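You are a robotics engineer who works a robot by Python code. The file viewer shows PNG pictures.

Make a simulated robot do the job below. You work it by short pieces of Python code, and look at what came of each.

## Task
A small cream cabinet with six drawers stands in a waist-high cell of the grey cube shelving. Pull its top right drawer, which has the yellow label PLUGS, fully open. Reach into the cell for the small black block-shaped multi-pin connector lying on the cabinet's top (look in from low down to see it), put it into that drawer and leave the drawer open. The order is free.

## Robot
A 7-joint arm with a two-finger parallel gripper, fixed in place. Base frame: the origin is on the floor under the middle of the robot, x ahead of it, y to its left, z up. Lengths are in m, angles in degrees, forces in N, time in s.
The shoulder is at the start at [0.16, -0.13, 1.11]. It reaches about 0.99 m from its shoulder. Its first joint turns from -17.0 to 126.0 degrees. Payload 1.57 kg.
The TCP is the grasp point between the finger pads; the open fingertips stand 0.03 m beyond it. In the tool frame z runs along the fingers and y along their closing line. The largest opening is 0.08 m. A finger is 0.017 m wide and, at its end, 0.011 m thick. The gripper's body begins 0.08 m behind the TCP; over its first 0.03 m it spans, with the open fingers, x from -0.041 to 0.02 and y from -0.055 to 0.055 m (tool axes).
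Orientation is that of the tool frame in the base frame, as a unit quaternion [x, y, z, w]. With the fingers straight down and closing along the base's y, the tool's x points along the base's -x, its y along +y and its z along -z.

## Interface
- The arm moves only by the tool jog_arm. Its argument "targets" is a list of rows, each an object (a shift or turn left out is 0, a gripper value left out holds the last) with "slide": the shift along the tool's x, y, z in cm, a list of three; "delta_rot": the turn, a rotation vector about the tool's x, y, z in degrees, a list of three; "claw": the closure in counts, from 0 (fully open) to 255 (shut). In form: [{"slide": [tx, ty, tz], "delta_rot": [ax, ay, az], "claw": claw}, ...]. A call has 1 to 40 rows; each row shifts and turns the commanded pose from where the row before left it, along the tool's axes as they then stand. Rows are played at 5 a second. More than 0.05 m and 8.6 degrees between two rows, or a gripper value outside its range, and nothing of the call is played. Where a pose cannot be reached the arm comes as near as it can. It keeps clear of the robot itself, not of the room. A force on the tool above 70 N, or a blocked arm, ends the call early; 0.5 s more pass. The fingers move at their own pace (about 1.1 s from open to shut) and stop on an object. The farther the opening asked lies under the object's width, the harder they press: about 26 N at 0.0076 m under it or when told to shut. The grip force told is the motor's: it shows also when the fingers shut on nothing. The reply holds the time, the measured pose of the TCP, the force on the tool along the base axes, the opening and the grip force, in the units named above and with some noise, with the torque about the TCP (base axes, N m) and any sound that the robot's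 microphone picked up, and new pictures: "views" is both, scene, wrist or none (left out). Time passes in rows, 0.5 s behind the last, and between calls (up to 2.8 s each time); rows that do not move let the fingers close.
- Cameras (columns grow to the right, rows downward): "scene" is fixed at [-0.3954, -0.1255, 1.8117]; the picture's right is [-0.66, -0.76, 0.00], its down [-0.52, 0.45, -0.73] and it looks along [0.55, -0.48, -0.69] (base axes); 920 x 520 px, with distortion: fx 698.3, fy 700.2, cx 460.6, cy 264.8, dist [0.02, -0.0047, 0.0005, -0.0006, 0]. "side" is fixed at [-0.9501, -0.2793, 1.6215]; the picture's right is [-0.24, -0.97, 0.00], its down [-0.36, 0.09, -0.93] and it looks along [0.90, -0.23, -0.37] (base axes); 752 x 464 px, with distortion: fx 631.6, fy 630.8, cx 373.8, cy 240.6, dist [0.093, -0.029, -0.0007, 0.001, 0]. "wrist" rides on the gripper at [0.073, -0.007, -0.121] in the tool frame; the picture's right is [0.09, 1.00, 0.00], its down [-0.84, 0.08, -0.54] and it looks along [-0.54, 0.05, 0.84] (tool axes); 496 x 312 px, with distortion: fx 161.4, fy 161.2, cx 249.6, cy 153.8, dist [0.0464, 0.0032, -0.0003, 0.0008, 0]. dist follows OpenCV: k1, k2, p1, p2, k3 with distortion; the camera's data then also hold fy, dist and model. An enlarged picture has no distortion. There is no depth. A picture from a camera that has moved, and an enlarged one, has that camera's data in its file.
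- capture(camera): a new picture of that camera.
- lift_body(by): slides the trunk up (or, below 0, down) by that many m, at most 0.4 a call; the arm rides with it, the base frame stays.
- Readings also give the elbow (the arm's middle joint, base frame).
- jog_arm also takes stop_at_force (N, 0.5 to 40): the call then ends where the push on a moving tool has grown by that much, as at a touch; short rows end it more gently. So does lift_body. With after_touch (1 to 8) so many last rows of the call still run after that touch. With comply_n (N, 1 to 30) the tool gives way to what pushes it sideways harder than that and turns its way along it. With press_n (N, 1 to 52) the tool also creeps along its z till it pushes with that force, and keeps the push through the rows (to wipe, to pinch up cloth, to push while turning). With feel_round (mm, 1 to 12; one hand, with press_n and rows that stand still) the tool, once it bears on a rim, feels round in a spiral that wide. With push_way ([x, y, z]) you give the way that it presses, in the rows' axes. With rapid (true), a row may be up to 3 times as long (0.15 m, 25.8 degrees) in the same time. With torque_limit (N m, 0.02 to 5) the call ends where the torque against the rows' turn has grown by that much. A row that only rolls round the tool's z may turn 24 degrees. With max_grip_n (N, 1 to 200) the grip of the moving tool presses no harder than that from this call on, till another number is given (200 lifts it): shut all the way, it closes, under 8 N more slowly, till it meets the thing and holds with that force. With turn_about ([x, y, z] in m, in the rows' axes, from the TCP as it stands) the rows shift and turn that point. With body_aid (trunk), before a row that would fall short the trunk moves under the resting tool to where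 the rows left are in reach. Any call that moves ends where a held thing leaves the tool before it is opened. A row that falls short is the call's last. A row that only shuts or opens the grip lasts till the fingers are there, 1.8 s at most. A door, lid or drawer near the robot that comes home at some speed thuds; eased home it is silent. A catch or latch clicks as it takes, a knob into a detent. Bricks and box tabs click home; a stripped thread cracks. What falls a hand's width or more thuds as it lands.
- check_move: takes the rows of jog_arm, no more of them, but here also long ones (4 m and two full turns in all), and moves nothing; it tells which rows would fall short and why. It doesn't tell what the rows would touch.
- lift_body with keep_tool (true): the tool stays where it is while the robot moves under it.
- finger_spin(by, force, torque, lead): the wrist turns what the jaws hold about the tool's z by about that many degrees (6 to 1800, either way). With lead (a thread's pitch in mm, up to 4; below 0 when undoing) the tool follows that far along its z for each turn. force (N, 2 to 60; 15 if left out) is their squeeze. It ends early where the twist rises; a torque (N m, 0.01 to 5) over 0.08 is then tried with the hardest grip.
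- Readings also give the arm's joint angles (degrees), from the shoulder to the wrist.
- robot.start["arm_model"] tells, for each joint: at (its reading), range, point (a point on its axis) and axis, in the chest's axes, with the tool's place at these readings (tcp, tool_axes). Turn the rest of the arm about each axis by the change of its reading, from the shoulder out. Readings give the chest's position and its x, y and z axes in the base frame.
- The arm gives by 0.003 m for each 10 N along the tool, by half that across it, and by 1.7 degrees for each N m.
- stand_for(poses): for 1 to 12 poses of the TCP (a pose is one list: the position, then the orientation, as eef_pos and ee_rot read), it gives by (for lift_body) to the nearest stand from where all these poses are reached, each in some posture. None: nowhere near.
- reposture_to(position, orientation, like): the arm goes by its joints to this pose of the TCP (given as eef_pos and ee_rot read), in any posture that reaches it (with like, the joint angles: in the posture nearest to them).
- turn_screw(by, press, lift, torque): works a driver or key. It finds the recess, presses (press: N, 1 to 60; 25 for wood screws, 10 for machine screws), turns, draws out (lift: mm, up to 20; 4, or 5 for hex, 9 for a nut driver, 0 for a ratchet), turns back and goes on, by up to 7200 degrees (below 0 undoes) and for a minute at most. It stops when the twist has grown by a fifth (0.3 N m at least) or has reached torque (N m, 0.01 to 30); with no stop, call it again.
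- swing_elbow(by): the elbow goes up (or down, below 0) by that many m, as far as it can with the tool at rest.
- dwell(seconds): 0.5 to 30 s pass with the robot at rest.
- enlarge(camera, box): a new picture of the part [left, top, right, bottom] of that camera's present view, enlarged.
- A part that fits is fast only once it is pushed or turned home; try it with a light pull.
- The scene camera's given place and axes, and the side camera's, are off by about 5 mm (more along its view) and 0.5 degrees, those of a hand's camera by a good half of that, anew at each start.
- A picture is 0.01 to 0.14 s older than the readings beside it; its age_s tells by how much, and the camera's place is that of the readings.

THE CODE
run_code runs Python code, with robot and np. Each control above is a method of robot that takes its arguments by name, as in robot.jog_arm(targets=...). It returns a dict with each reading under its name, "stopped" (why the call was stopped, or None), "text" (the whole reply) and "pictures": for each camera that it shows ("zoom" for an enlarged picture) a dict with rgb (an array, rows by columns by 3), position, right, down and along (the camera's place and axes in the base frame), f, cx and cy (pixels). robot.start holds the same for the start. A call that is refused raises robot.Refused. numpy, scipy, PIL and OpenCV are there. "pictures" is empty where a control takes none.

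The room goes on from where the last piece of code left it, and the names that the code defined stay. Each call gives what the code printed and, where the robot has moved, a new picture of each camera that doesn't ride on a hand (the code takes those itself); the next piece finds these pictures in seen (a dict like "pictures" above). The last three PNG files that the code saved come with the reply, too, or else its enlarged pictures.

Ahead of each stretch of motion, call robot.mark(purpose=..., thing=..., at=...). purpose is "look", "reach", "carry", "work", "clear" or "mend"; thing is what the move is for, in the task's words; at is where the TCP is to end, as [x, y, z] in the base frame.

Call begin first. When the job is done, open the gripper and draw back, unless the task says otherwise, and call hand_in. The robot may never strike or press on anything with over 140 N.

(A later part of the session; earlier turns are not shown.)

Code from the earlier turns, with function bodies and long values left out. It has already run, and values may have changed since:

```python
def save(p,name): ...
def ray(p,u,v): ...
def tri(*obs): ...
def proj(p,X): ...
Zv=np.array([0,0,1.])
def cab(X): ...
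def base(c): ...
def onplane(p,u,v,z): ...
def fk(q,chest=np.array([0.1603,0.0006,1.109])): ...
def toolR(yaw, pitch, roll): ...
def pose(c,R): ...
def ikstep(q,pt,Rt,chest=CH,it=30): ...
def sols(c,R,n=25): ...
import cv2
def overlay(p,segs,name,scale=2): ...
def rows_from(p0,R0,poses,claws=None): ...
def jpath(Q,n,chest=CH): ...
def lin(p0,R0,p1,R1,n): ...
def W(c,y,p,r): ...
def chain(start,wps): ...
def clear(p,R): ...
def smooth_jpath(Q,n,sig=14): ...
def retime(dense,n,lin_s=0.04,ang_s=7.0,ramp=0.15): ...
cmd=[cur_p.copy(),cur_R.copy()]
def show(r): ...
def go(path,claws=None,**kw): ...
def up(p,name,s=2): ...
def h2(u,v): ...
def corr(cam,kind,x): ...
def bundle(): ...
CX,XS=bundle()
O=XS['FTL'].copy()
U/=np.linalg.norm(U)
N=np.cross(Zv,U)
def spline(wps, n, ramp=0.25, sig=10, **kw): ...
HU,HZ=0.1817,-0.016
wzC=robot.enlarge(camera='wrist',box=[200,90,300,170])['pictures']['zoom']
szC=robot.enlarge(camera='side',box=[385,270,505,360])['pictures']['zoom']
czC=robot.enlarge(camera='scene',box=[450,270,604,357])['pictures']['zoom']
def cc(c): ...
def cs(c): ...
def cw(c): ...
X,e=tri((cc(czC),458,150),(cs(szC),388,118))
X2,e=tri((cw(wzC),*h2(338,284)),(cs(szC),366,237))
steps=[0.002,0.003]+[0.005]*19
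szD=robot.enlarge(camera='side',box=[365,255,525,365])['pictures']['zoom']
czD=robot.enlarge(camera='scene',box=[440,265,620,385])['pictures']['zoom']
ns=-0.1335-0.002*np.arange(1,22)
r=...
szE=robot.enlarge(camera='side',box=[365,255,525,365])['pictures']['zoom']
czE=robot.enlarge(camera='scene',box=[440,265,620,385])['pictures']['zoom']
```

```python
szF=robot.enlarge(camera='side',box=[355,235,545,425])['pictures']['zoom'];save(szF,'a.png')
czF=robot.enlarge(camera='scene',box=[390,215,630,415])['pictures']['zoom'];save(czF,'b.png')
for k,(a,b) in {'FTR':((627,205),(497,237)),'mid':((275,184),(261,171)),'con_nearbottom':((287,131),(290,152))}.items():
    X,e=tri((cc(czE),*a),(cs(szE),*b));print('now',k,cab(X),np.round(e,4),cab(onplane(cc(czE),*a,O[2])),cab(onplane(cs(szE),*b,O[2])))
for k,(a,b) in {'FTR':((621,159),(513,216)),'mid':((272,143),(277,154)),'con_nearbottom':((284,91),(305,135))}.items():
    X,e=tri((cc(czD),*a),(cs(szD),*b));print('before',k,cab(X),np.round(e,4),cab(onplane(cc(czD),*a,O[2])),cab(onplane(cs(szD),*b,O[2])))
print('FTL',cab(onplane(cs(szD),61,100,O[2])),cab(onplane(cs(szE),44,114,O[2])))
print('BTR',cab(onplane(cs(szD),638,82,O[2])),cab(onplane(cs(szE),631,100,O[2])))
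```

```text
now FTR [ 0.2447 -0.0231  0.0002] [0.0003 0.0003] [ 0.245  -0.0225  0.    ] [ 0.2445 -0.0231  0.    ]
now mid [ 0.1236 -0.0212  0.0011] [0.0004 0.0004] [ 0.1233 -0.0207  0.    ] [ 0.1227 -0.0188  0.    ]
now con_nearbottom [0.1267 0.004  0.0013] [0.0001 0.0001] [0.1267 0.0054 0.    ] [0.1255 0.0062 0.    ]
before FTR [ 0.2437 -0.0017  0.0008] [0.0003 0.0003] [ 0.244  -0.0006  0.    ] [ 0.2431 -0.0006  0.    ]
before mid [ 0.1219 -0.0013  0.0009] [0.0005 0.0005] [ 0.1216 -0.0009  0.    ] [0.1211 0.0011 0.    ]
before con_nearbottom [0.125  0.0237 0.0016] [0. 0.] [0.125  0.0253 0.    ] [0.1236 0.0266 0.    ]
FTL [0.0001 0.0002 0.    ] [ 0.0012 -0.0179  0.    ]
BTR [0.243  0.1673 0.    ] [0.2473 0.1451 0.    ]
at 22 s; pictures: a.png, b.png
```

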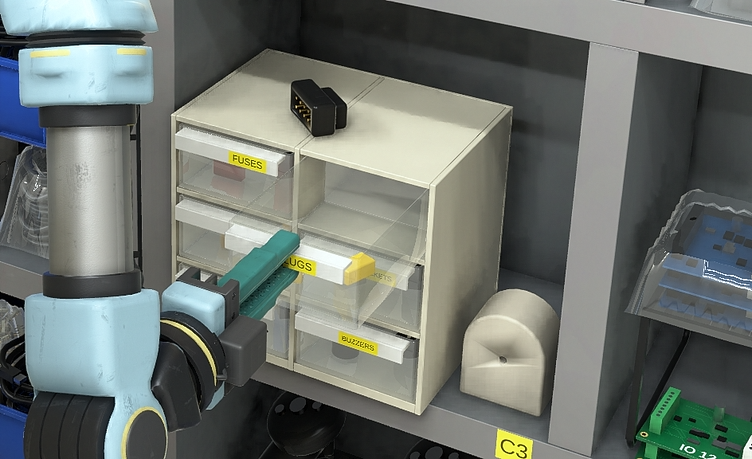

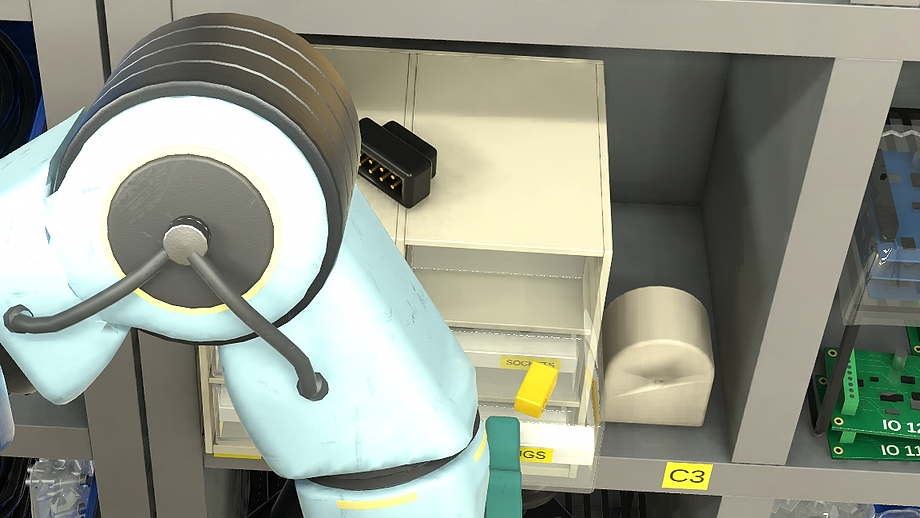

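```python
def shift(a,b,box):
    x0,y0,x1,y1=box
    A=cv2.cvtColor(np.asarray(a['rgb']).astype(np.uint8),cv2.COLOR_RGB2GRAY);B=cv2.cvtColor(np.asarray(b['rgb']).astype(np.uint8),cv2.COLOR_RGB2GRAY)
    m=20;res=cv2.matchTemplate(B[y0-m:y1+m,x0-m:x1+m],A[y0:y1,x0:x1],cv2.TM_CCOEFF_NORMED);_,mx,_,l=cv2.minMaxLoc(res);return l[0]-m,l[1]-m,round(mx,2)
robot.mark(purpose='work',thing='top right drawer (PLUGS)',at=[float(v) for v in base([0.1811,-0.1785,-0.0154])])
r=go([W([0.1811,-0.1755-0.001*k,-0.0154],0,0,-90) for k in (1,2,3)],stop_at_force=6)
szG=robot.enlarge(camera='side',box=[365,255,525,365])['pictures']['zoom'];save(szG,'b.png')
czG=robot.enlarge(camera='scene',box=[440,265,620,385])['pictures']['zoom'];save(czG,'c.png')
print('scene: connector',shift(czE,czG,(250,25,340,135)),'cab edge',shift(czE,czG,(540,170,640,230)),'yellow in drawer',shift(czE,czG,(462,405,540,482)))
print('side: fuses',shift(szE,szG,(135,170,215,220)),'plugs',shift(szE,szG,(250,355,350,400)))
```

```text
t 23.4 stopped None cab [ 0.1821 -0.1787 -0.0151] cmd [ 0.1811 -0.1785 -0.0154] rot err 0.12
  F(u,n,z) [-0.6  2.4 -0.1] grip 0.0132 25.5 q [119.1, 50.1, -28.2, 117.9, 92.8, 111.3, -74.5] elbow [ 0.0534 -0.2759  0.296 ] chest [0.1598, 0.0001, 1.1088]
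   ["joints allow a turn about the tool's z of: [240.0, -90.0]"]
scene: connector (1, 6, 0.99) cab edge (2, 6, 0.99) yellow in drawer (2, 6, 0.92)
side: fuses (-2, 3, 0.97) plugs (-2, 4, 0.96)
at 23 s; pictures: scene, side, b.png, c.png
```

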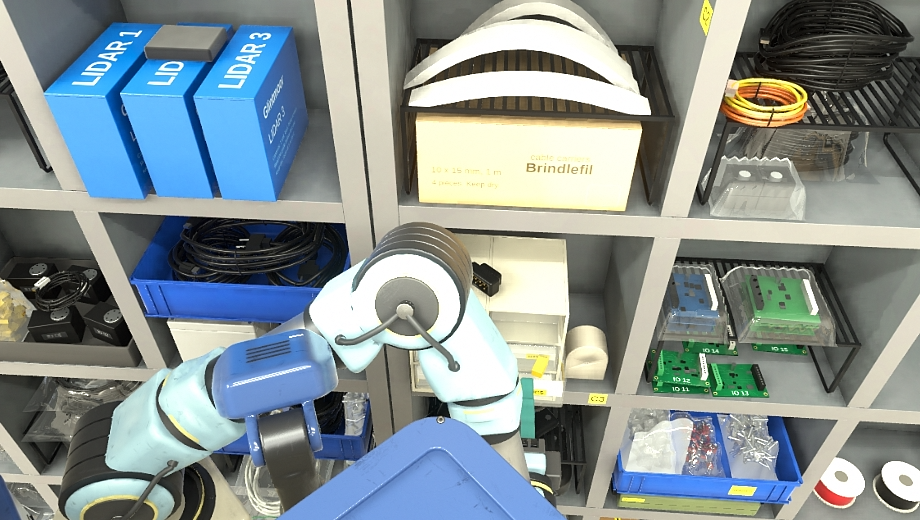

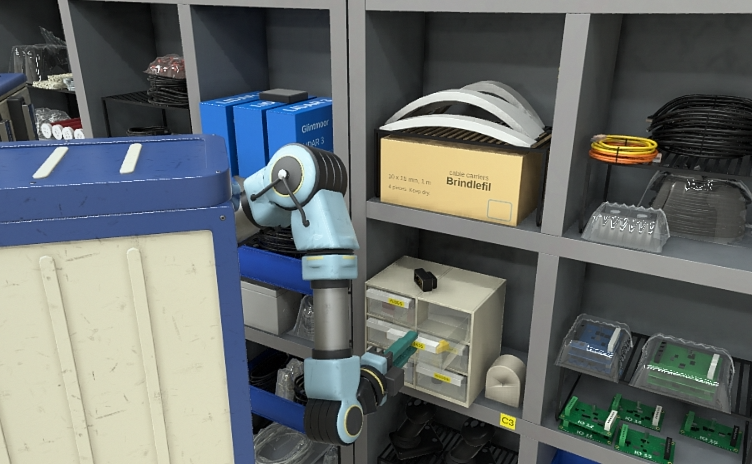

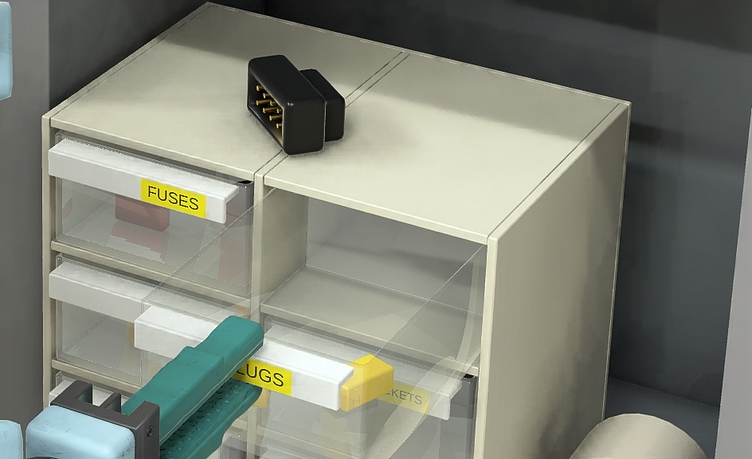

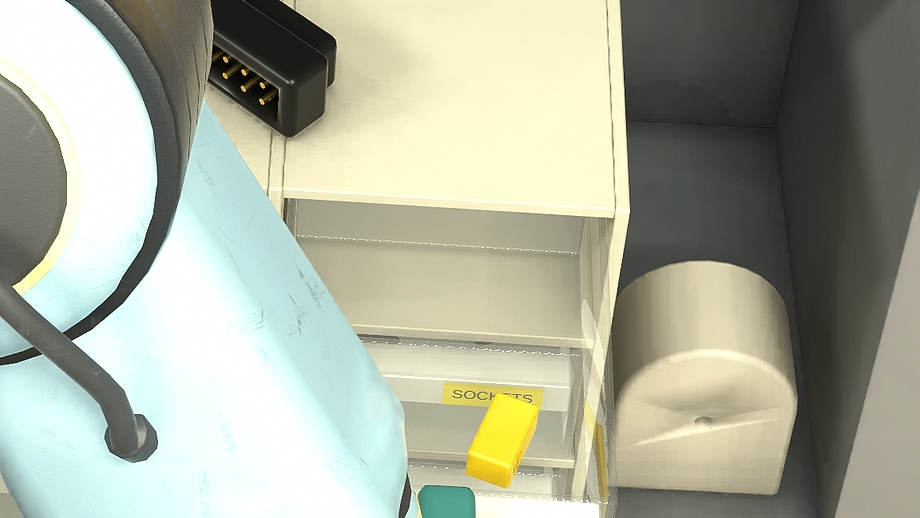

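```python
p4=cab(onplane(cc(czG),262.5,85,O[2]+0.0191));p8=cab(onplane(cc(czG),262,101.5,O[2]+0.0109));p1=cab(onplane(cs(szG),258,87,O[2]+0.0191));print(p4,p8,p1)
ftl=cab(onplane(cs(szG),42,117,O[2]));ftr=cab(onplane(cs(szG),495,240,O[2]));print(ftl,ftr,np.degrees(np.arctan2(ftl[1]-ftr[1],ftr[0]-ftl[0])))
CY=41.6;a_=np.array([np.cos(np.radians(CY)),-np.sin(np.radians(CY)),0]);b_=np.array([np.sin(np.radians(CY)),np.cos(np.radians(CY)),0])
G=(p4+p8)/2-0.0136*a_+0.009*b_;G[2]=0.0195;print('G',G)
def boxpts(lo,hi,st=0.006):
    ax=[np.linspace(l,h,max(2,int(np.ceil((h-l)/st))+1)) for l,h in zip(lo,hi)];g=np.array(np.meshgrid(*ax)).reshape(3,-1).T
    return g[((g==np.array(lo))|(g==np.array(hi))).any(1)]
def handpts(op):
    h=op/2;th=np.linspace(0,2*np.pi,24)
    return {'fing':np.vstack([boxpts([-.0085,h,0.0],[.0085,h+.011,.03]),boxpts([-.0085,-h-.011,0.0],[.0085,-h,.03]),boxpts([-.009,h,-.08],[.009,h+.016,0.005]),boxpts([-.009,-h-.016,-.08],[.009,-h,0.005])]),
    'body':np.vstack([boxpts([-.022,-.055,-.125],[.022,.055,-.078]),boxpts([-.043,-.02,-.128],[-.02,.02,-.08])]+[np.c_[.043*np.cos(th),.043*np.sin(th),0*th+z] for z in np.arange(-.2,-.12,.01)]+[np.c_[.065*np.cos(th),.065*np.sin(th),0*th+z] for z in np.arange(-.28,-.18,.01)]),
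    'cam':boxpts([.02,-.04,-.165],[.10,.026,-.108])}
OBST={'wall':([-0.09,-0.005,-0.3],[-0.003,0.4,0.6]),'ceil':([-0.5,-0.005,0.136],[0.6,0.4,0.6]),'cab':([0.001,-0.024,-0.216],[0.247,0.147,0.0]),'drawer':([0.122,-0.147,-0.071],[0.24,-0.024,-0.004]),'handle':([0.13,-0.161,-0.024],[0.232,-0.145,-0.008]),'lhandle':([0.01,-0.038,-0.17],[0.115,-0.02,-0.008]),'bin':([-0.42,-0.03,-0.06],[-0.08,0.2,0.025])}
def dists(p,R,op,obst=OBST):
    out={};B=np.array([U,N,Zv])
    for hn,H in handpts(op).items():
        X=(p+H@R.T-O)@B.T
        for on,(lo,hi) in obst.items():
            out[hn+'/'+on]=np.linalg.norm(np.maximum(0,np.maximum(np.array(lo)-X,X-np.array(hi))),axis=1).min()
    return out
def report(path,ops,q0,obst=OBST):
    q=np.array(q0)
    for i,((p,R),op) in enumerate(zip(path,ops)):
        q,e=ikstep(q,p,R);d=dists(p,R,op,obst);ks=sorted(d,key=d.get)[:3]
        print(i+1,np.round(cab(p),3),np.round(q),'%.4f'%e,[(k,round(float(d[k]),3)) for k in ks])
def WG(g,yaw,pitch,back=0.0):
    R=toolR(yaw,pitch,-180);return (base(g)-(0.018+back)*R[:,2],R)
GY,GP=40,39
pre=WG(G+[0,0,0.002],GY,GP,0.045)
path3=spline([W([0.1811,-0.203,-0.0154],0,0,-90),W([0.178,-0.204,0.04],2,8,-100),W([0.16,-0.165,0.066],8,18,-120),W([0.11,-0.07,0.068],26,34,-162),pre],28,ramp=0.15,sig=7)
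ops=[0.041]*7+[0.06]+[0.08]*20
report(path3,ops,r['joint angles'])
fin=lin(*pre,*WG(G,GY,GP),4);report(fin,[0.08]*4,[70,9,-29,145,140,30,-150])
rows=rows_from(*cmd,path3+fin);print(max(np.linalg.norm(x['slide']) for x in rows),max(np.linalg.norm(x['delta_rot']) for x in rows));print(robot.check_move(targets=rows)['text'])
```

```text
[0.1174 0.0086 0.0191] [0.1174 0.0086 0.0109] [0.0968 0.0276 0.0191]
[ 0.0021 -0.0214  0.    ] [ 0.2449 -0.0262  0.    ] 1.1538244619589637
G [0.1132 0.0243 0.0195]
1 [ 0.181 -0.184 -0.015] [120.  50. -28. 118.  92. 112. -75.] 0.0000 [('fing/drawer', 0.007), ('fing/handle', 0.012), ('body/handle', 0.101)]
2 [ 0.181 -0.195 -0.013] [120.  50. -29. 118.  91. 112. -75.] 0.0001 [('fing/handle', 0.011), ('fing/drawer', 0.018), ('body/handle', 0.112)]
3 [ 0.18  -0.202 -0.004] [120.  49. -30. 118.  90. 112. -76.] 0.0002 [('fing/handle', 0.012), ('fing/drawer', 0.026), ('body/handle', 0.119)]
4 [ 0.18  -0.203  0.009] [119.  46. -32. 119.  89. 110. -76.] 0.0000 [('fing/handle', 0.014), ('fing/drawer', 0.028), ('body/handle', 0.121)]
5 [ 0.179 -0.204  0.024] [118.  43. -34. 120.  89. 108. -77.] 0.0000 [('fing/handle', 0.016), ('fing/drawer', 0.029), ('body/handle', 0.123)]
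6 [ 0.178 -0.202  0.037] [116.  40. -35. 121.  88. 106. -77.] 0.0000 [('fing/handle', 0.018), ('fing/drawer', 0.03), ('body/handle', 0.125)]
7 [ 0.175 -0.197  0.045] [115.  37. -36. 122.  88. 103. -79.] 0.0000 [('fing/handle', 0.019), ('fing/drawer', 0.028), ('body/handle', 0.122)]
8 [ 0.171 -0.19   0.049] [113.  35. -37. 123.  89. 100. -81.] 0.0000 [('fing/handle', 0.013), ('fing/drawer', 0.023), ('body/handle', 0.117)]
9 [ 0.168 -0.183  0.054] [111.  33. -38. 125.  89.  97. -84.] 0.0000 [('fing/handle', 0.008), ('fing/drawer', 0.019), ('body/handle', 0.113)]
10 [ 0.165 -0.176  0.059] [108.  31. -39. 126.  90.  94. -86.] 0.0000 [('fing/handle', 0.011), ('fing/drawer', 0.016), ('body/handle', 0.11)]
11 [ 0.162 -0.168  0.063] [106.  28. -40. 127.  90.  91. -88.] 0.0000 [('fing/drawer', 0.015), ('fing/handle', 0.016), ('body/handle', 0.106)]
12 [ 0.157 -0.16   0.066] [104.  26. -41. 129.  91.  87. -90.] 0.0000 [('fing/drawer', 0.015), ('fing/handle', 0.019), ('body/handle', 0.102)]
13 [ 0.153 -0.151  0.066] [101.  24. -41. 130.  91.  83. -92.] 0.0000 [('fing/drawer', 0.016), ('fing/handle', 0.02), ('body/handle', 0.097)]
14 [ 0.148 -0.142  0.066] [ 99.  22. -42. 131.  92.  79. -95.] 0.0000 [('fing/drawer', 0.017), ('fing/handle', 0.023), ('body/handle', 0.093)]
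15 [ 0.143 -0.133  0.067] [ 96.  20. -42. 132.  92.  74. -97.] 0.0000 [('fing/drawer', 0.019), ('fing/handle', 0.027), ('fing/ceil', 0.088)]
16 [ 0.138 -0.124  0.067] [ 93.  18. -42. 133.  93.  70. -99.] 0.0000 [('fing/drawer', 0.021), ('fing/handle', 0.032), ('fing/ceil', 0.081)]
17 [ 0.133 -0.115  0.067] [  90.   16.  -42.  135.   95.   65. -102.] 0.0000 [('fing/drawer', 0.023), ('fing/handle', 0.036), ('fing/ceil', 0.075)]
18 [ 0.129 -0.105  0.067] [  88.   14.  -42.  136.   96.   60. -104.] 0.0000 [('fing/drawer', 0.025), ('fing/handle', 0.041), ('fing/ceil', 0.07)]
19 [ 0.124 -0.096  0.067] [  85.   12.  -41.  137.   98.   55. -107.] 0.0000 [('fing/drawer', 0.027), ('fing/handle', 0.046), ('fing/ceil', 0.067)]
20 [ 0.119 -0.087  0.068] [  82.   10.  -40.  137.  100.   50. -110.] 0.0000 [('fing/drawer', 0.03), ('fing/handle', 0.053), ('fing/ceil', 0.062)]
21 [ 0.114 -0.078  0.068] [  80.    8.  -40.  138.  103.   45. -114.] 0.0000 [('fing/drawer', 0.033), ('fing/ceil', 0.058), ('fing/cab', 0.058)]
22 [ 0.109 -0.068  0.067] [  77.    7.  -38.  139.  106.   40. -118.] 0.0000 [('fing/drawer', 0.035), ('fing/cab', 0.054), ('fing/ceil', 0.054)]
23 [ 0.103 -0.055  0.066] [  74.    6.  -37.  139.  111.   34. -122.] 0.0000 [('fing/drawer', 0.036), ('fing/ceil', 0.049), ('fing/cab', 0.05)]
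24 [ 0.096 -0.043  0.065] [  71.    5.  -35.  140.  118.   28. -127.] 0.0000 [('fing/drawer', 0.037), ('fing/ceil', 0.042), ('fing/cab', 0.043)]
25 [ 0.09  -0.031  0.063] [  68.    4.  -34.  140.  126.   23. -134.] 0.0001 [('body/ceil', 0.032), ('fing/wall', 0.034), ('fing/ceil', 0.035)]
26 [ 0.086 -0.022  0.062] [  65.    4.  -34.  139.  134.   20. -141.] 0.0001 [('body/ceil', 0.021), ('fing/wall', 0.024), ('body/wall', 0.027)]
27 [ 0.083 -0.016  0.061] [  63.    4.  -34.  139.  140.   18. -146.] 0.0000 [('body/ceil', 0.015), ('fing/wall', 0.018), ('body/wall', 0.019)]
28 [ 0.082 -0.013  0.061] [  62.    5.  -34.  139.  143.   17. -149.] 0.0000 [('body/ceil', 0.012), ('fing/wall', 0.014), ('body/wall', 0.015)]
1 [ 0.087 -0.006  0.054] [  67.    7.  -29.  138.  145.   18. -150.] 0.0000 [('body/ceil', 0.013), ('fing/wall', 0.014), ('body/wall', 0.015)]
2 [0.093 0.    0.046] [  67.    9.  -29.  137.  145.   20. -150.] 0.0000 [('body/ceil', 0.011), ('fing/wall', 0.014), ('body/wall', 0.015)]
3 [0.099 0.007 0.038] [  67.   11.  -29.  136.  145.   21. -150.] 0.0000 [('body/ceil', 0.011), ('fing/cab', 0.013), ('body/wall', 0.015)]
4 [0.104 0.014 0.031] [  68.   13.  -29.  135.  146.   22. -149.] 0.0000 [('fing/cab', 0.005), ('body/ceil', 0.012), ('body/wall', 0.015)]
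1.4799452405608904 4.00230999699225
every row is in reach
at 23 s; pictures: scene, side
```

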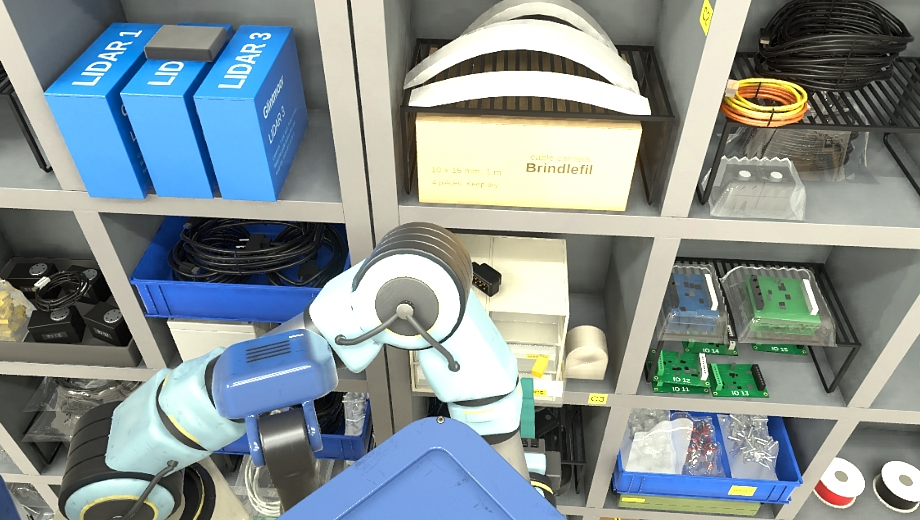

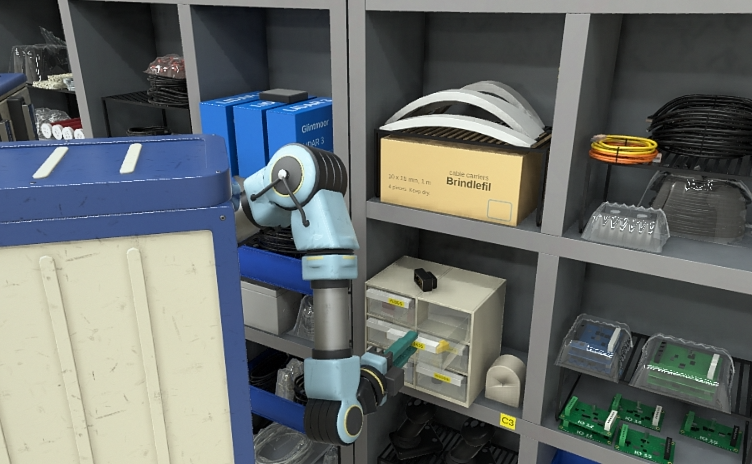

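```python
GY,GP=38.5,35
pre=WG(G+[0.002,-0.002,-0.002],GY,GP,0.047)
path3=spline([W([0.1811,-0.203,-0.0154],0,0,-90),W([0.178,-0.204,0.04],2,8,-100),W([0.16,-0.165,0.06],8,17,-120),W([0.11,-0.075,0.06],25,30,-162),pre],23,ramp=0.15,sig=7)
ops=[0.041]*13+[0.06]+[0.08]*9
report(path3,ops,r['joint angles'])
fin=lin(*pre,*WG(G,GY,GP),4);report(fin,[0.08]*4,[64,7,-34,142,145,27,-150])
rows=rows_from(*cmd,path3+fin);print(max(np.linalg.norm(x['slide']) for x in rows),max(np.linalg.norm(x['delta_rot']) for x in rows));print(robot.check_move(targets=rows)['text'])
```

```text
1 [ 0.181 -0.186 -0.015] [120.  50. -29. 118.  92. 112. -75.] 0.0001 [('fing/drawer', 0.009), ('fing/handle', 0.011), ('body/handle', 0.103)]
2 [ 0.181 -0.199 -0.01 ] [121.  50. -30. 118.  91. 112. -75.] 0.0000 [('fing/handle', 0.011), ('fing/drawer', 0.023), ('body/handle', 0.116)]
3 [ 0.18  -0.203  0.004] [120.  47. -31. 119.  90. 111. -76.] 0.0000 [('fing/handle', 0.013), ('fing/drawer', 0.027), ('body/handle', 0.121)]
4 [ 0.179 -0.204  0.022] [118.  43. -33. 120.  89. 108. -77.] 0.0000 [('fing/handle', 0.015), ('fing/drawer', 0.029), ('body/handle', 0.123)]
5 [ 0.177 -0.202  0.038] [116.  40. -35. 121.  88. 106. -77.] 0.0000 [('fing/handle', 0.018), ('fing/drawer', 0.03), ('body/handle', 0.125)]
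6 [ 0.174 -0.195  0.045] [114.  37. -37. 122.  89. 102. -80.] 0.0000 [('fing/handle', 0.018), ('fing/drawer', 0.027), ('body/handle', 0.12)]
7 [ 0.17  -0.186  0.049] [112.  35. -38. 124.  89.  99. -83.] 0.0000 [('fing/handle', 0.019), ('fing/drawer', 0.023), ('body/handle', 0.114)]
8 [ 0.166 -0.177  0.054] [109.  32. -39. 126.  90.  95. -86.] 0.0000 [('fing/drawer', 0.021), ('fing/handle', 0.023), ('body/handle', 0.109)]
9 [ 0.161 -0.168  0.058] [107.  29. -39. 127.  91.  92. -89.] 0.0000 [('fing/drawer', 0.023), ('fing/handle', 0.027), ('body/handle', 0.104)]
10 [ 0.156 -0.158  0.06 ] [104.  27. -40. 129.  92.  88. -93.] 0.0000 [('fing/drawer', 0.025), ('fing/handle', 0.029), ('body/handle', 0.098)]
11 [ 0.15  -0.148  0.06 ] [101.  25. -41. 131.  93.  83. -96.] 0.0000 [('fing/drawer', 0.025), ('fing/handle', 0.032), ('body/handle', 0.091)]
12 [ 0.144 -0.137  0.06 ] [ 98.  23. -41. 133.  94.  79. -99.] 0.0000 [('fing/drawer', 0.026), ('fing/handle', 0.035), ('body/handle', 0.085)]
13 [ 0.139 -0.126  0.06 ] [  95.   20.  -41.  134.   96.   74. -103.] 0.0000 [('fing/drawer', 0.026), ('fing/handle', 0.038), ('body/handle', 0.08)]
14 [ 0.133 -0.116  0.06 ] [  92.   18.  -41.  136.   98.   69. -107.] 0.0000 [('fing/drawer', 0.022), ('fing/handle', 0.035), ('body/handle', 0.076)]
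15 [ 0.127 -0.105  0.06 ] [  89.   16.  -41.  137.  100.   64. -111.] 0.0000 [('fing/drawer', 0.019), ('fing/handle', 0.035), ('fing/cab', 0.07)]
16 [ 0.121 -0.095  0.06 ] [  86.   14.  -41.  139.  103.   58. -115.] 0.0000 [('fing/drawer', 0.022), ('fing/handle', 0.043), ('fing/cab', 0.062)]
17 [ 0.115 -0.084  0.06 ] [  83.   12.  -40.  140.  107.   53. -120.] 0.0000 [('fing/drawer', 0.025), ('fing/handle', 0.051), ('fing/cab', 0.055)]
18 [ 0.109 -0.072  0.06 ] [  79.   10.  -39.  141.  112.   47. -126.] 0.0000 [('fing/drawer', 0.028), ('fing/cab', 0.048), ('fing/lhandle', 0.056)]
19 [ 0.101 -0.058  0.058] [  75.    8.  -38.  142.  118.   41. -131.] 0.0000 [('fing/drawer', 0.03), ('fing/cab', 0.043), ('fing/lhandle', 0.051)]
20 [ 0.094 -0.043  0.057] [  71.    7.  -37.  142.  127.   34. -138.] 0.0001 [('fing/drawer', 0.032), ('fing/cab', 0.038), ('fing/lhandle', 0.044)]
21 [ 0.088 -0.031  0.056] [  67.    6.  -36.  142.  136.   30. -145.] 0.0001 [('fing/wall', 0.032), ('fing/drawer', 0.033), ('fing/cab', 0.033)]
22 [ 0.084 -0.023  0.055] [  64.    6.  -36.  142.  143.   27. -151.] 0.0000 [('fing/wall', 0.024), ('body/wall', 0.028), ('body/ceil', 0.03)]
23 [ 0.082 -0.019  0.055] [  63.    6.  -36.  142.  146.   26. -154.] 0.0000 [('fing/wall', 0.019), ('body/wall', 0.023), ('body/ceil', 0.027)]
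1 [ 0.088 -0.011  0.049] [  64.    8.  -35.  141.  146.   27. -154.] 0.0000 [('fing/wall', 0.019), ('body/wall', 0.02), ('fing/cab', 0.024)]
2 [ 0.093 -0.003  0.042] [  64.   11.  -34.  140.  146.   28. -153.] 0.0000 [('fing/wall', 0.018), ('fing/cab', 0.018), ('body/wall', 0.019)]
3 [0.099 0.005 0.036] [  64.   13.  -34.  139.  147.   29. -152.] 0.0000 [('fing/cab', 0.012), ('fing/wall', 0.017), ('body/wall', 0.018)]
4 [0.104 0.013 0.03 ] [  64.   15.  -34.  138.  147.   30. -152.] 0.0000 [('fing/cab', 0.006), ('body/wall', 0.018), ('fing/wall', 0.019)]
1.7955655577868477 4.871352997220759
every row is in reach
at 23 s; pictures: scene, side
```

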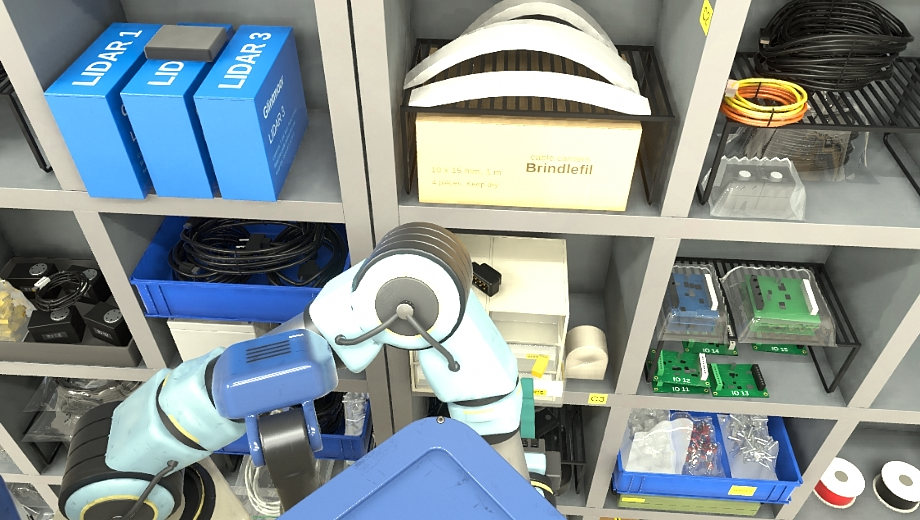

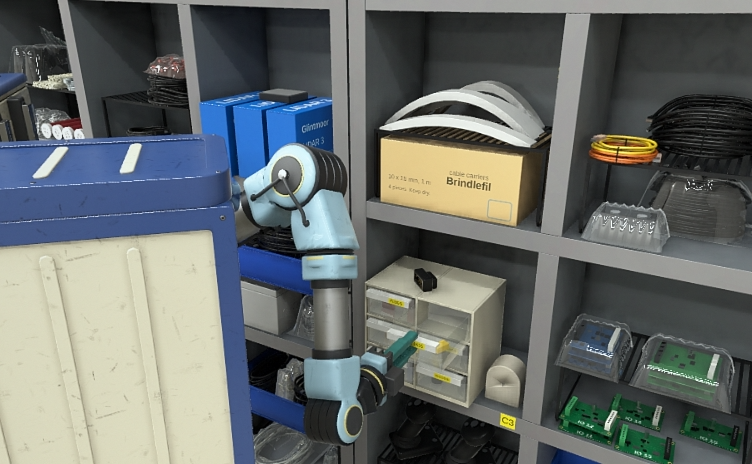

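```python
robot.mark(purpose='clear',thing='top right drawer (PLUGS)',at=[float(v) for v in cmd[0]])
r=go([tuple(cmd)],[125])
assert r['grip_width']>0.035
robot.mark(purpose='reach',thing='black multi-pin connector',at=[float(v) for v in WG(G,GY,GP)[0]])
cl=[None]*len(path3);cl[14]=0
r=go(path3,cl,views='wrist');rH=r
wH=robot.capture(camera='wrist')['pictures']['wrist'];up(wH,'a.png')
szH=robot.enlarge(camera='side',box=[330,215,520,375])['pictures']['zoom'];save(szH,'b.png')
czH=robot.enlarge(camera='scene',box=[380,240,620,420])['pictures']['zoom'];save(czH,'c.png')
```

```text
t 24.2 stopped None cab [ 0.1819 -0.1792 -0.0139] cmd [ 0.1811 -0.1785 -0.0154] rot err 0.14
  F(u,n,z) [0.1 0.1 0.1] grip 0.0407 0.0 q [119.1, 50.0, -28.3, 118.0, 92.7, 111.3, -74.5] elbow [ 0.0534 -0.2759  0.296 ] chest [0.1597, 0.0003, 1.1088]
   ['mean force: [0.54, -0.65, -1.77]', "joints allow a turn about the tool's z of: [240.0, -90.0]"]
t 29.3 stopped None cab [ 0.0816 -0.0199  0.0556] cmd [ 0.0821 -0.0193  0.0548] rot err 0.20
  F(u,n,z) [-0.7 -0.4  0.3] grip 0.0798 0.0 q [62.9, 5.9, -35.6, 142.4, 146.4, 26.0, -154.7] elbow [-0.2235 -0.2812  0.4606] chest [0.16, 0.0005, 1.1093]
   ["joints allow a turn about the tool's z of: [330.0, -20.0]"]
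at 29 s; pictures: scene, side, a.png, b.png, c.png
```

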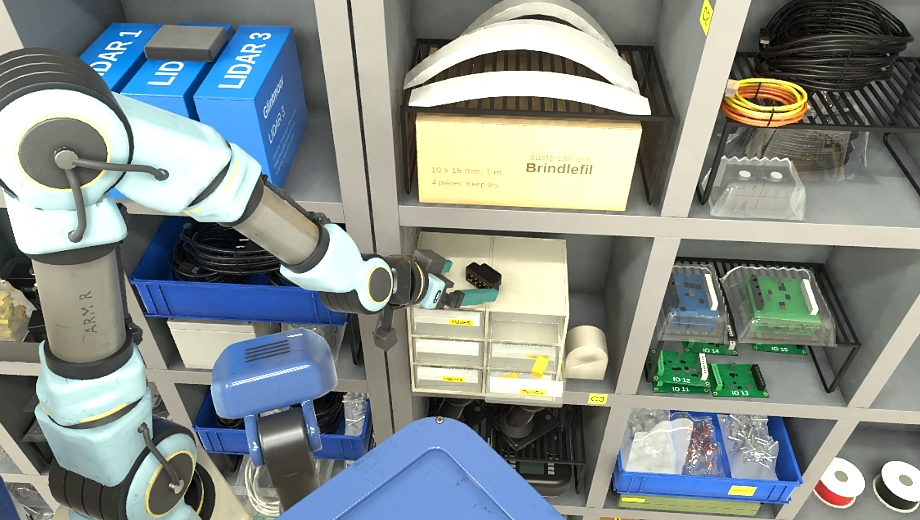

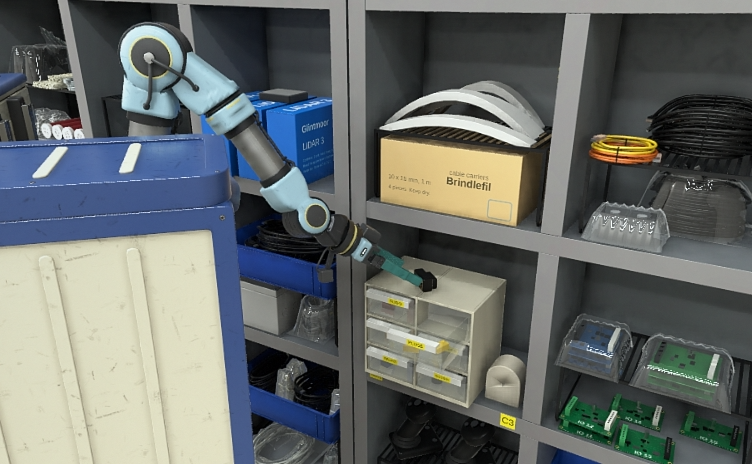

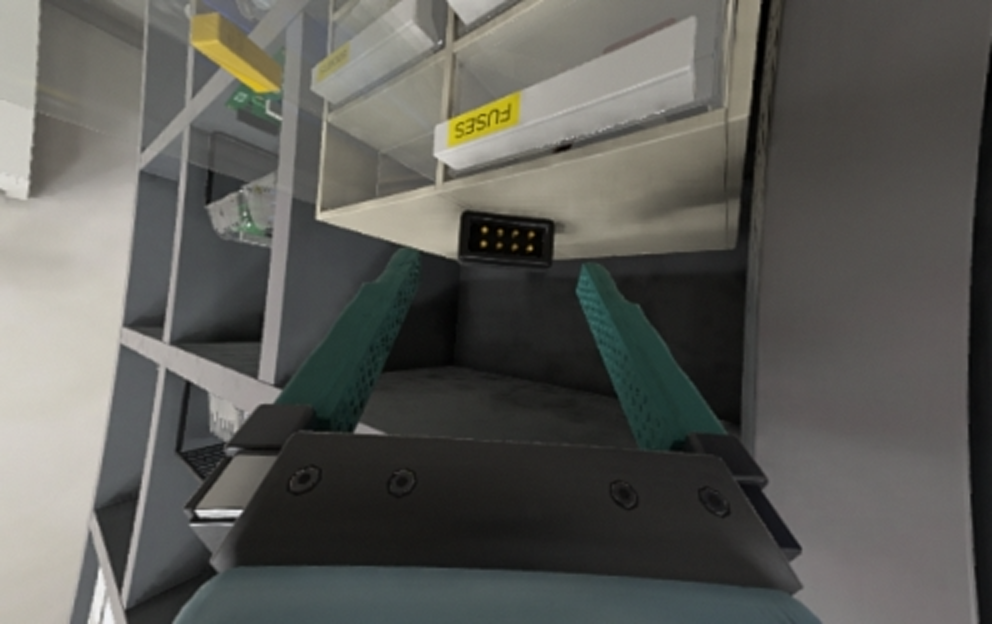

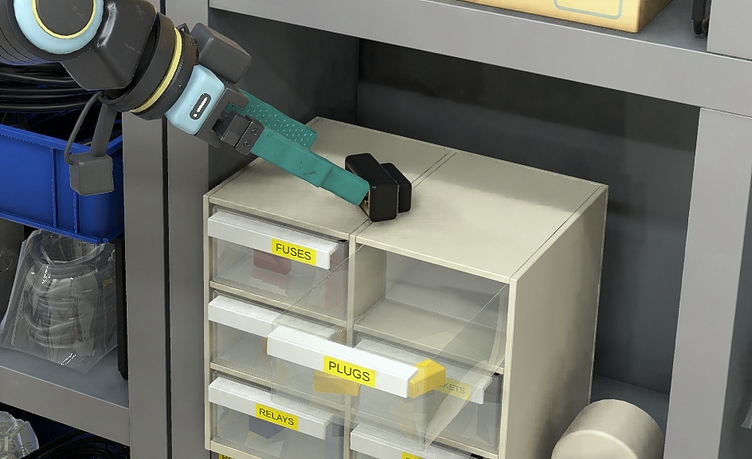

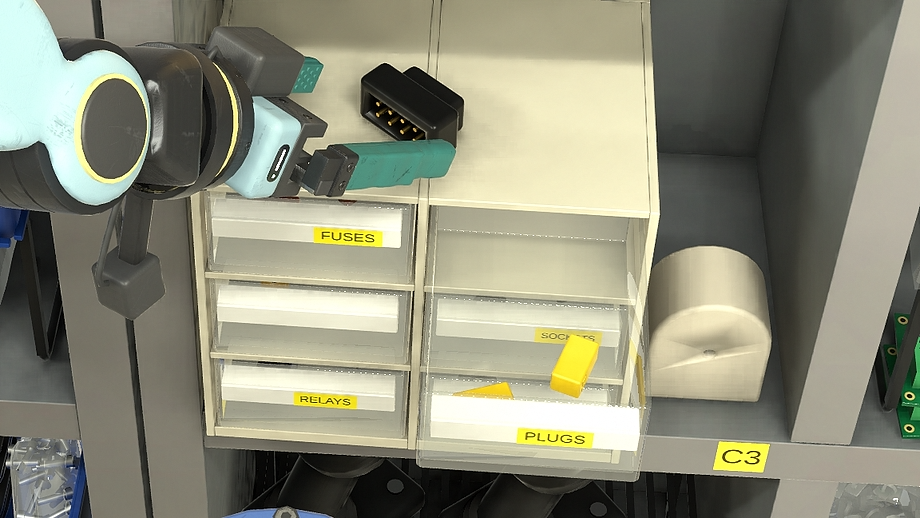

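```python
wzH=robot.enlarge(camera='wrist',box=[195,85,315,160])['pictures']['zoom']
def conn_segs(G,a,b):
    c=np.array([G[0],G[1],0]);cs_=[c+sa*0.0275*a+sb*0.0102*b for sa,sb in((-1,-1),(1,-1),(1,1),(-1,1))];z=np.array([0,0,0.03])
    return [(cs_[i],cs_[(i+1)%4]) for i in range(4)]+[(cs_[i]+z,cs_[(i+1)%4]+z) for i in range(4)]+[(x,x+z) for x in cs_]
overlay(cw(wzH),conn_segs(G,a_,b_),'a.png')
czI=robot.enlarge(camera='scene',box=[460,300,600,408])['pictures']['zoom'];save(czI,'b.png')
szI=robot.enlarge(camera='side',box=[375,290,495,380])['pictures']['zoom'];save(szI,'c.png')
```

```text
at 29 s; pictures: a.png, b.png, c.png
```

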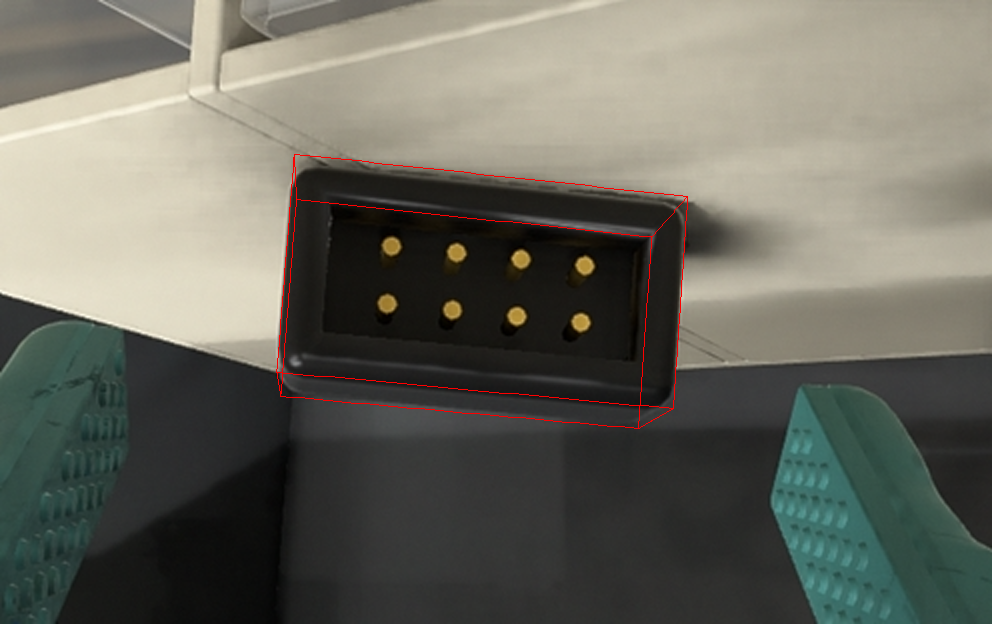

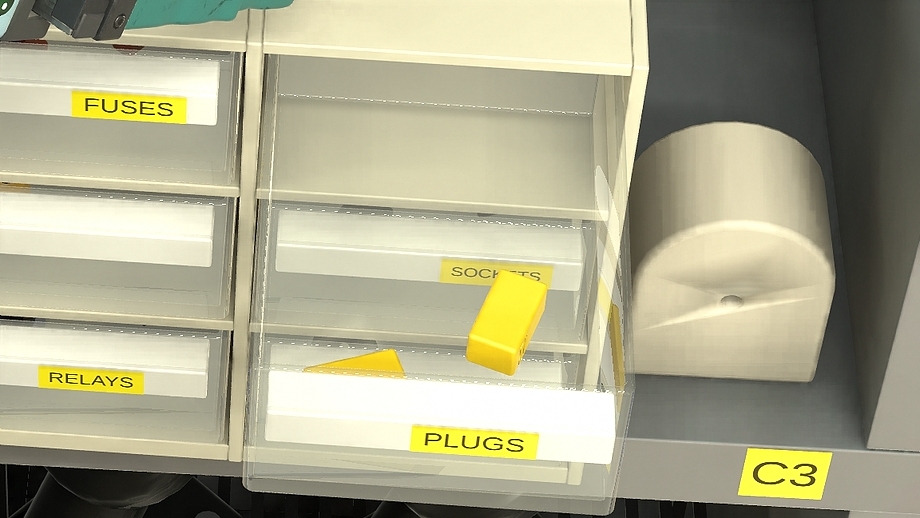

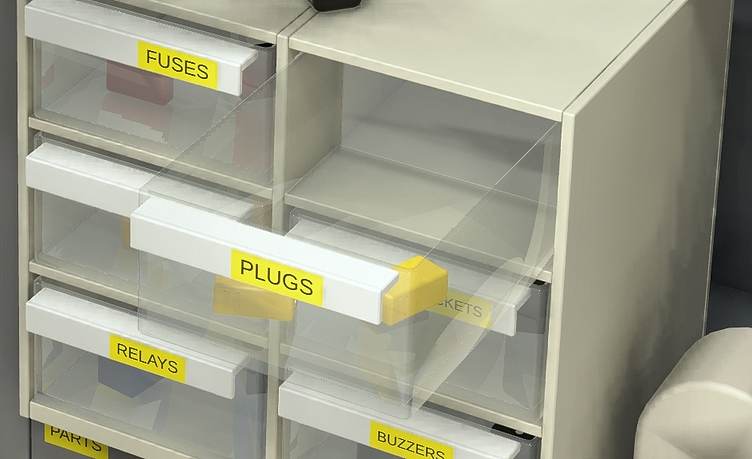

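```python
for k,(a,b) in {'y1_backL_top':((502,270),(419,256)),'y1_backR_top':((547,282),(447,271)),'y1_frontR_bot':((512,376),(388,326)),'drawer_FBL':((245,490),(140,338)),'drawer_FBR':((612,514),(409,418)),'divider_topL':((257,190),(284,197)),'plugsTL':((411,426),(232,249))}.items():
    X,e=tri((cc(czI),*a),(cs(szI),*b));print(k,cab(X),np.round(e,4))
for q in [(393,349),(304,372)]:print('y2 top',cab(onplane(cc(czI),*q,O[2]-0.052)))
for q in [(214,312),(293,321)]:print('y2 bottom front',cab(onplane(cs(szI),*q,O[2]-0.067)))
GY=39.5
G[2]=0.019
gp=WG(G,GY,GP)
p5=spline([gp],7,ramp=0.4)
report(p5[-1:],[0.08],rH['joint angles'])
r=go(p5,views='wrist');rJ=r
up(robot.enlarge(camera='wrist',box=[175,90,335,190])['pictures']['zoom'],'a.png')
save(robot.enlarge(camera='side',box=[345,220,475,320])['pictures']['zoom'],'b.png')
save(robot.enlarge(camera='scene',box=[390,230,550,330])['pictures']['zoom'],'c.png')
```

```text
y1_backL_top [ 0.2038 -0.0666 -0.0515] [0.0001 0.0001]
y1_backR_top [ 0.2175 -0.0711 -0.0512] [0.0003 0.0003]
y1_frontR_bot [ 0.2071 -0.0989 -0.063 ] [0.0001 0.0001]
drawer_FBL [ 0.1269 -0.1405 -0.0713] [0.0001 0.0001]
drawer_FBR [ 0.2365 -0.1448 -0.0666] [0.0006 0.0006]
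divider_topL [ 0.1263 -0.023  -0.0704] [0.0004 0.0004]
plugsTL [ 0.1732 -0.1588 -0.0107] [0.0005 0.0005]
y2 top [ 0.17   -0.0995 -0.052 ]
y2 top [ 0.1431 -0.11   -0.052 ]
y2 bottom front [ 0.1451 -0.1171 -0.067 ]
y2 bottom front [ 0.173  -0.1079 -0.067 ]
1 [0.104 0.013 0.029] [  63.   15.  -35.  138.  149.   30. -152.] 0.0000 [('fing/cab', 0.005), ('body/wall', 0.016), ('fing/wall', 0.019)]
t 31.1 stopped None cab [0.1037 0.0132 0.0324] cmd [0.1038 0.013  0.0293] rot err 0.23
  F(u,n,z) [ 0.6 -0.8  0.9] grip 0.0798 0.0 q [58.4, 15.5, -39.7, 137.8, 147.1, 30.2, -149.8] elbow [-0.2121 -0.2223  0.4475] chest [0.1601, 0.0004, 1.1094]
   ["joints allow a turn about the tool's z of: [340.0, -110.0]"]
at 31 s; pictures: scene, side, a.png, b.png, c.png
```

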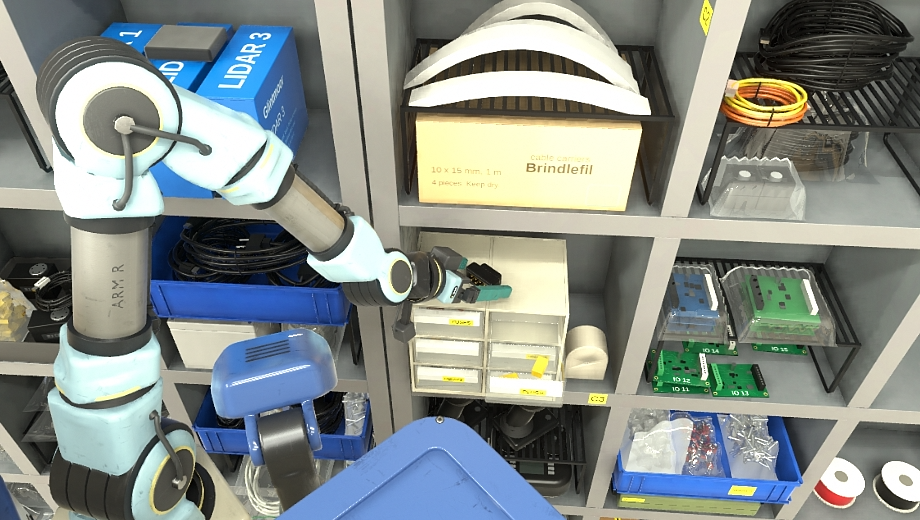

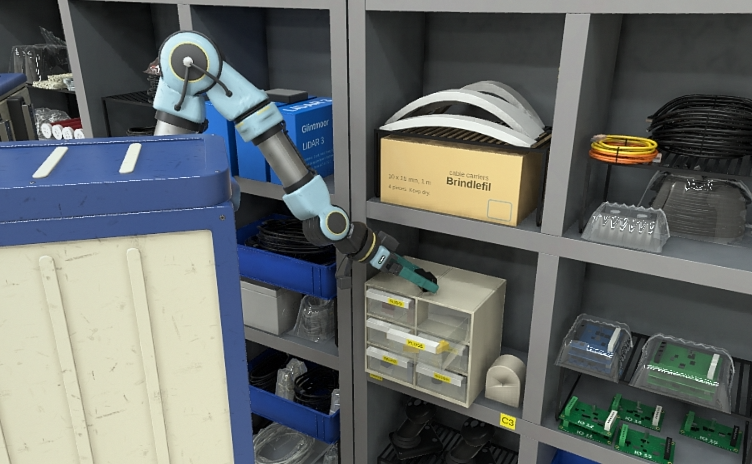

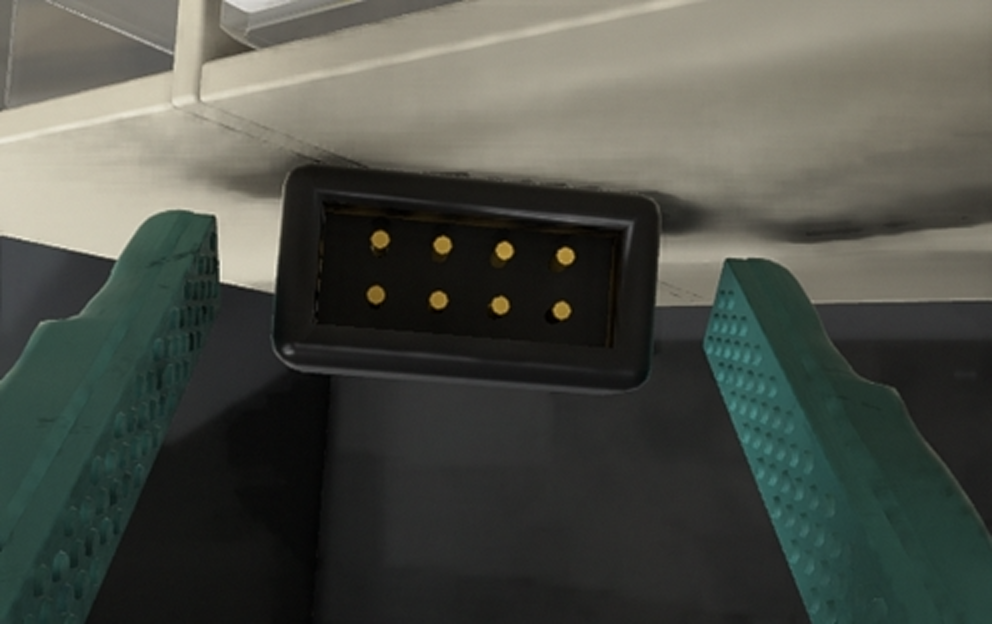

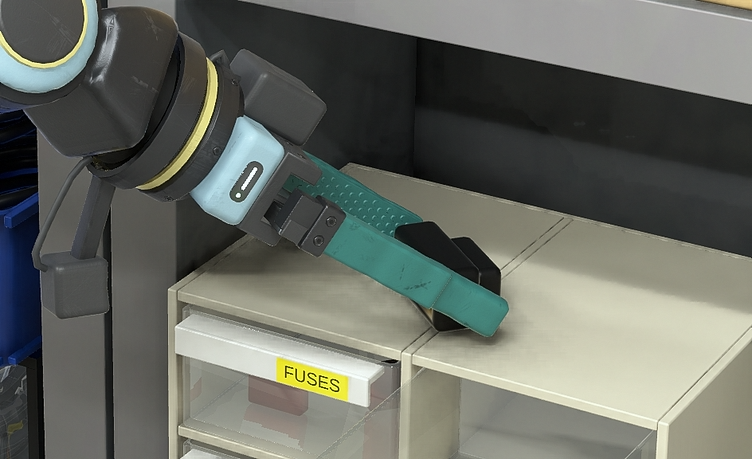

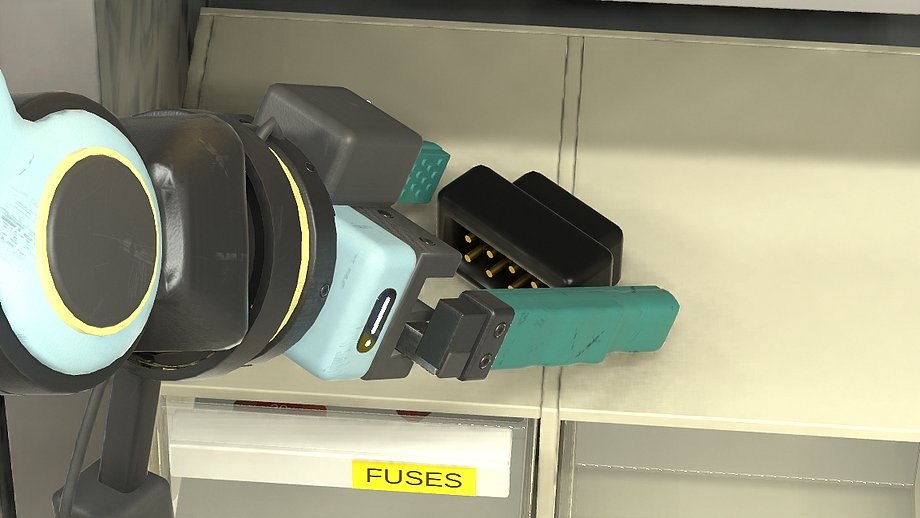

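```python
r=go([tuple(cmd)],[255]);rK=r
wzK=robot.enlarge(camera='wrist',box=[175,90,335,190])['pictures']['zoom'];up(wzK,'a.png')
szK=robot.enlarge(camera='side',box=[345,220,475,320])['pictures']['zoom'];save(szK,'b.png')
czK=robot.enlarge(camera='scene',box=[390,230,550,330])['pictures']['zoom'];save(czK,'c.png')
```

```text
t 32.2 stopped None cab [0.1039 0.0137 0.0322] cmd [0.1038 0.013  0.0293] rot err 0.15
  F(u,n,z) [0.6 0.6 1.3] grip 0.0559 26.1 q [58.4, 15.5, -39.7, 137.7, 147.2, 30.2, -149.8] elbow [-0.2118 -0.2192  0.4472] chest [0.16, 0.0004, 1.1095]
   ['mean force: [-0.05, -0.18, 0.1]', "joints allow a turn about the tool's z of: [340.0, -110.0]"]
at 32 s; pictures: scene, side, a.png, b.png, c.png
```

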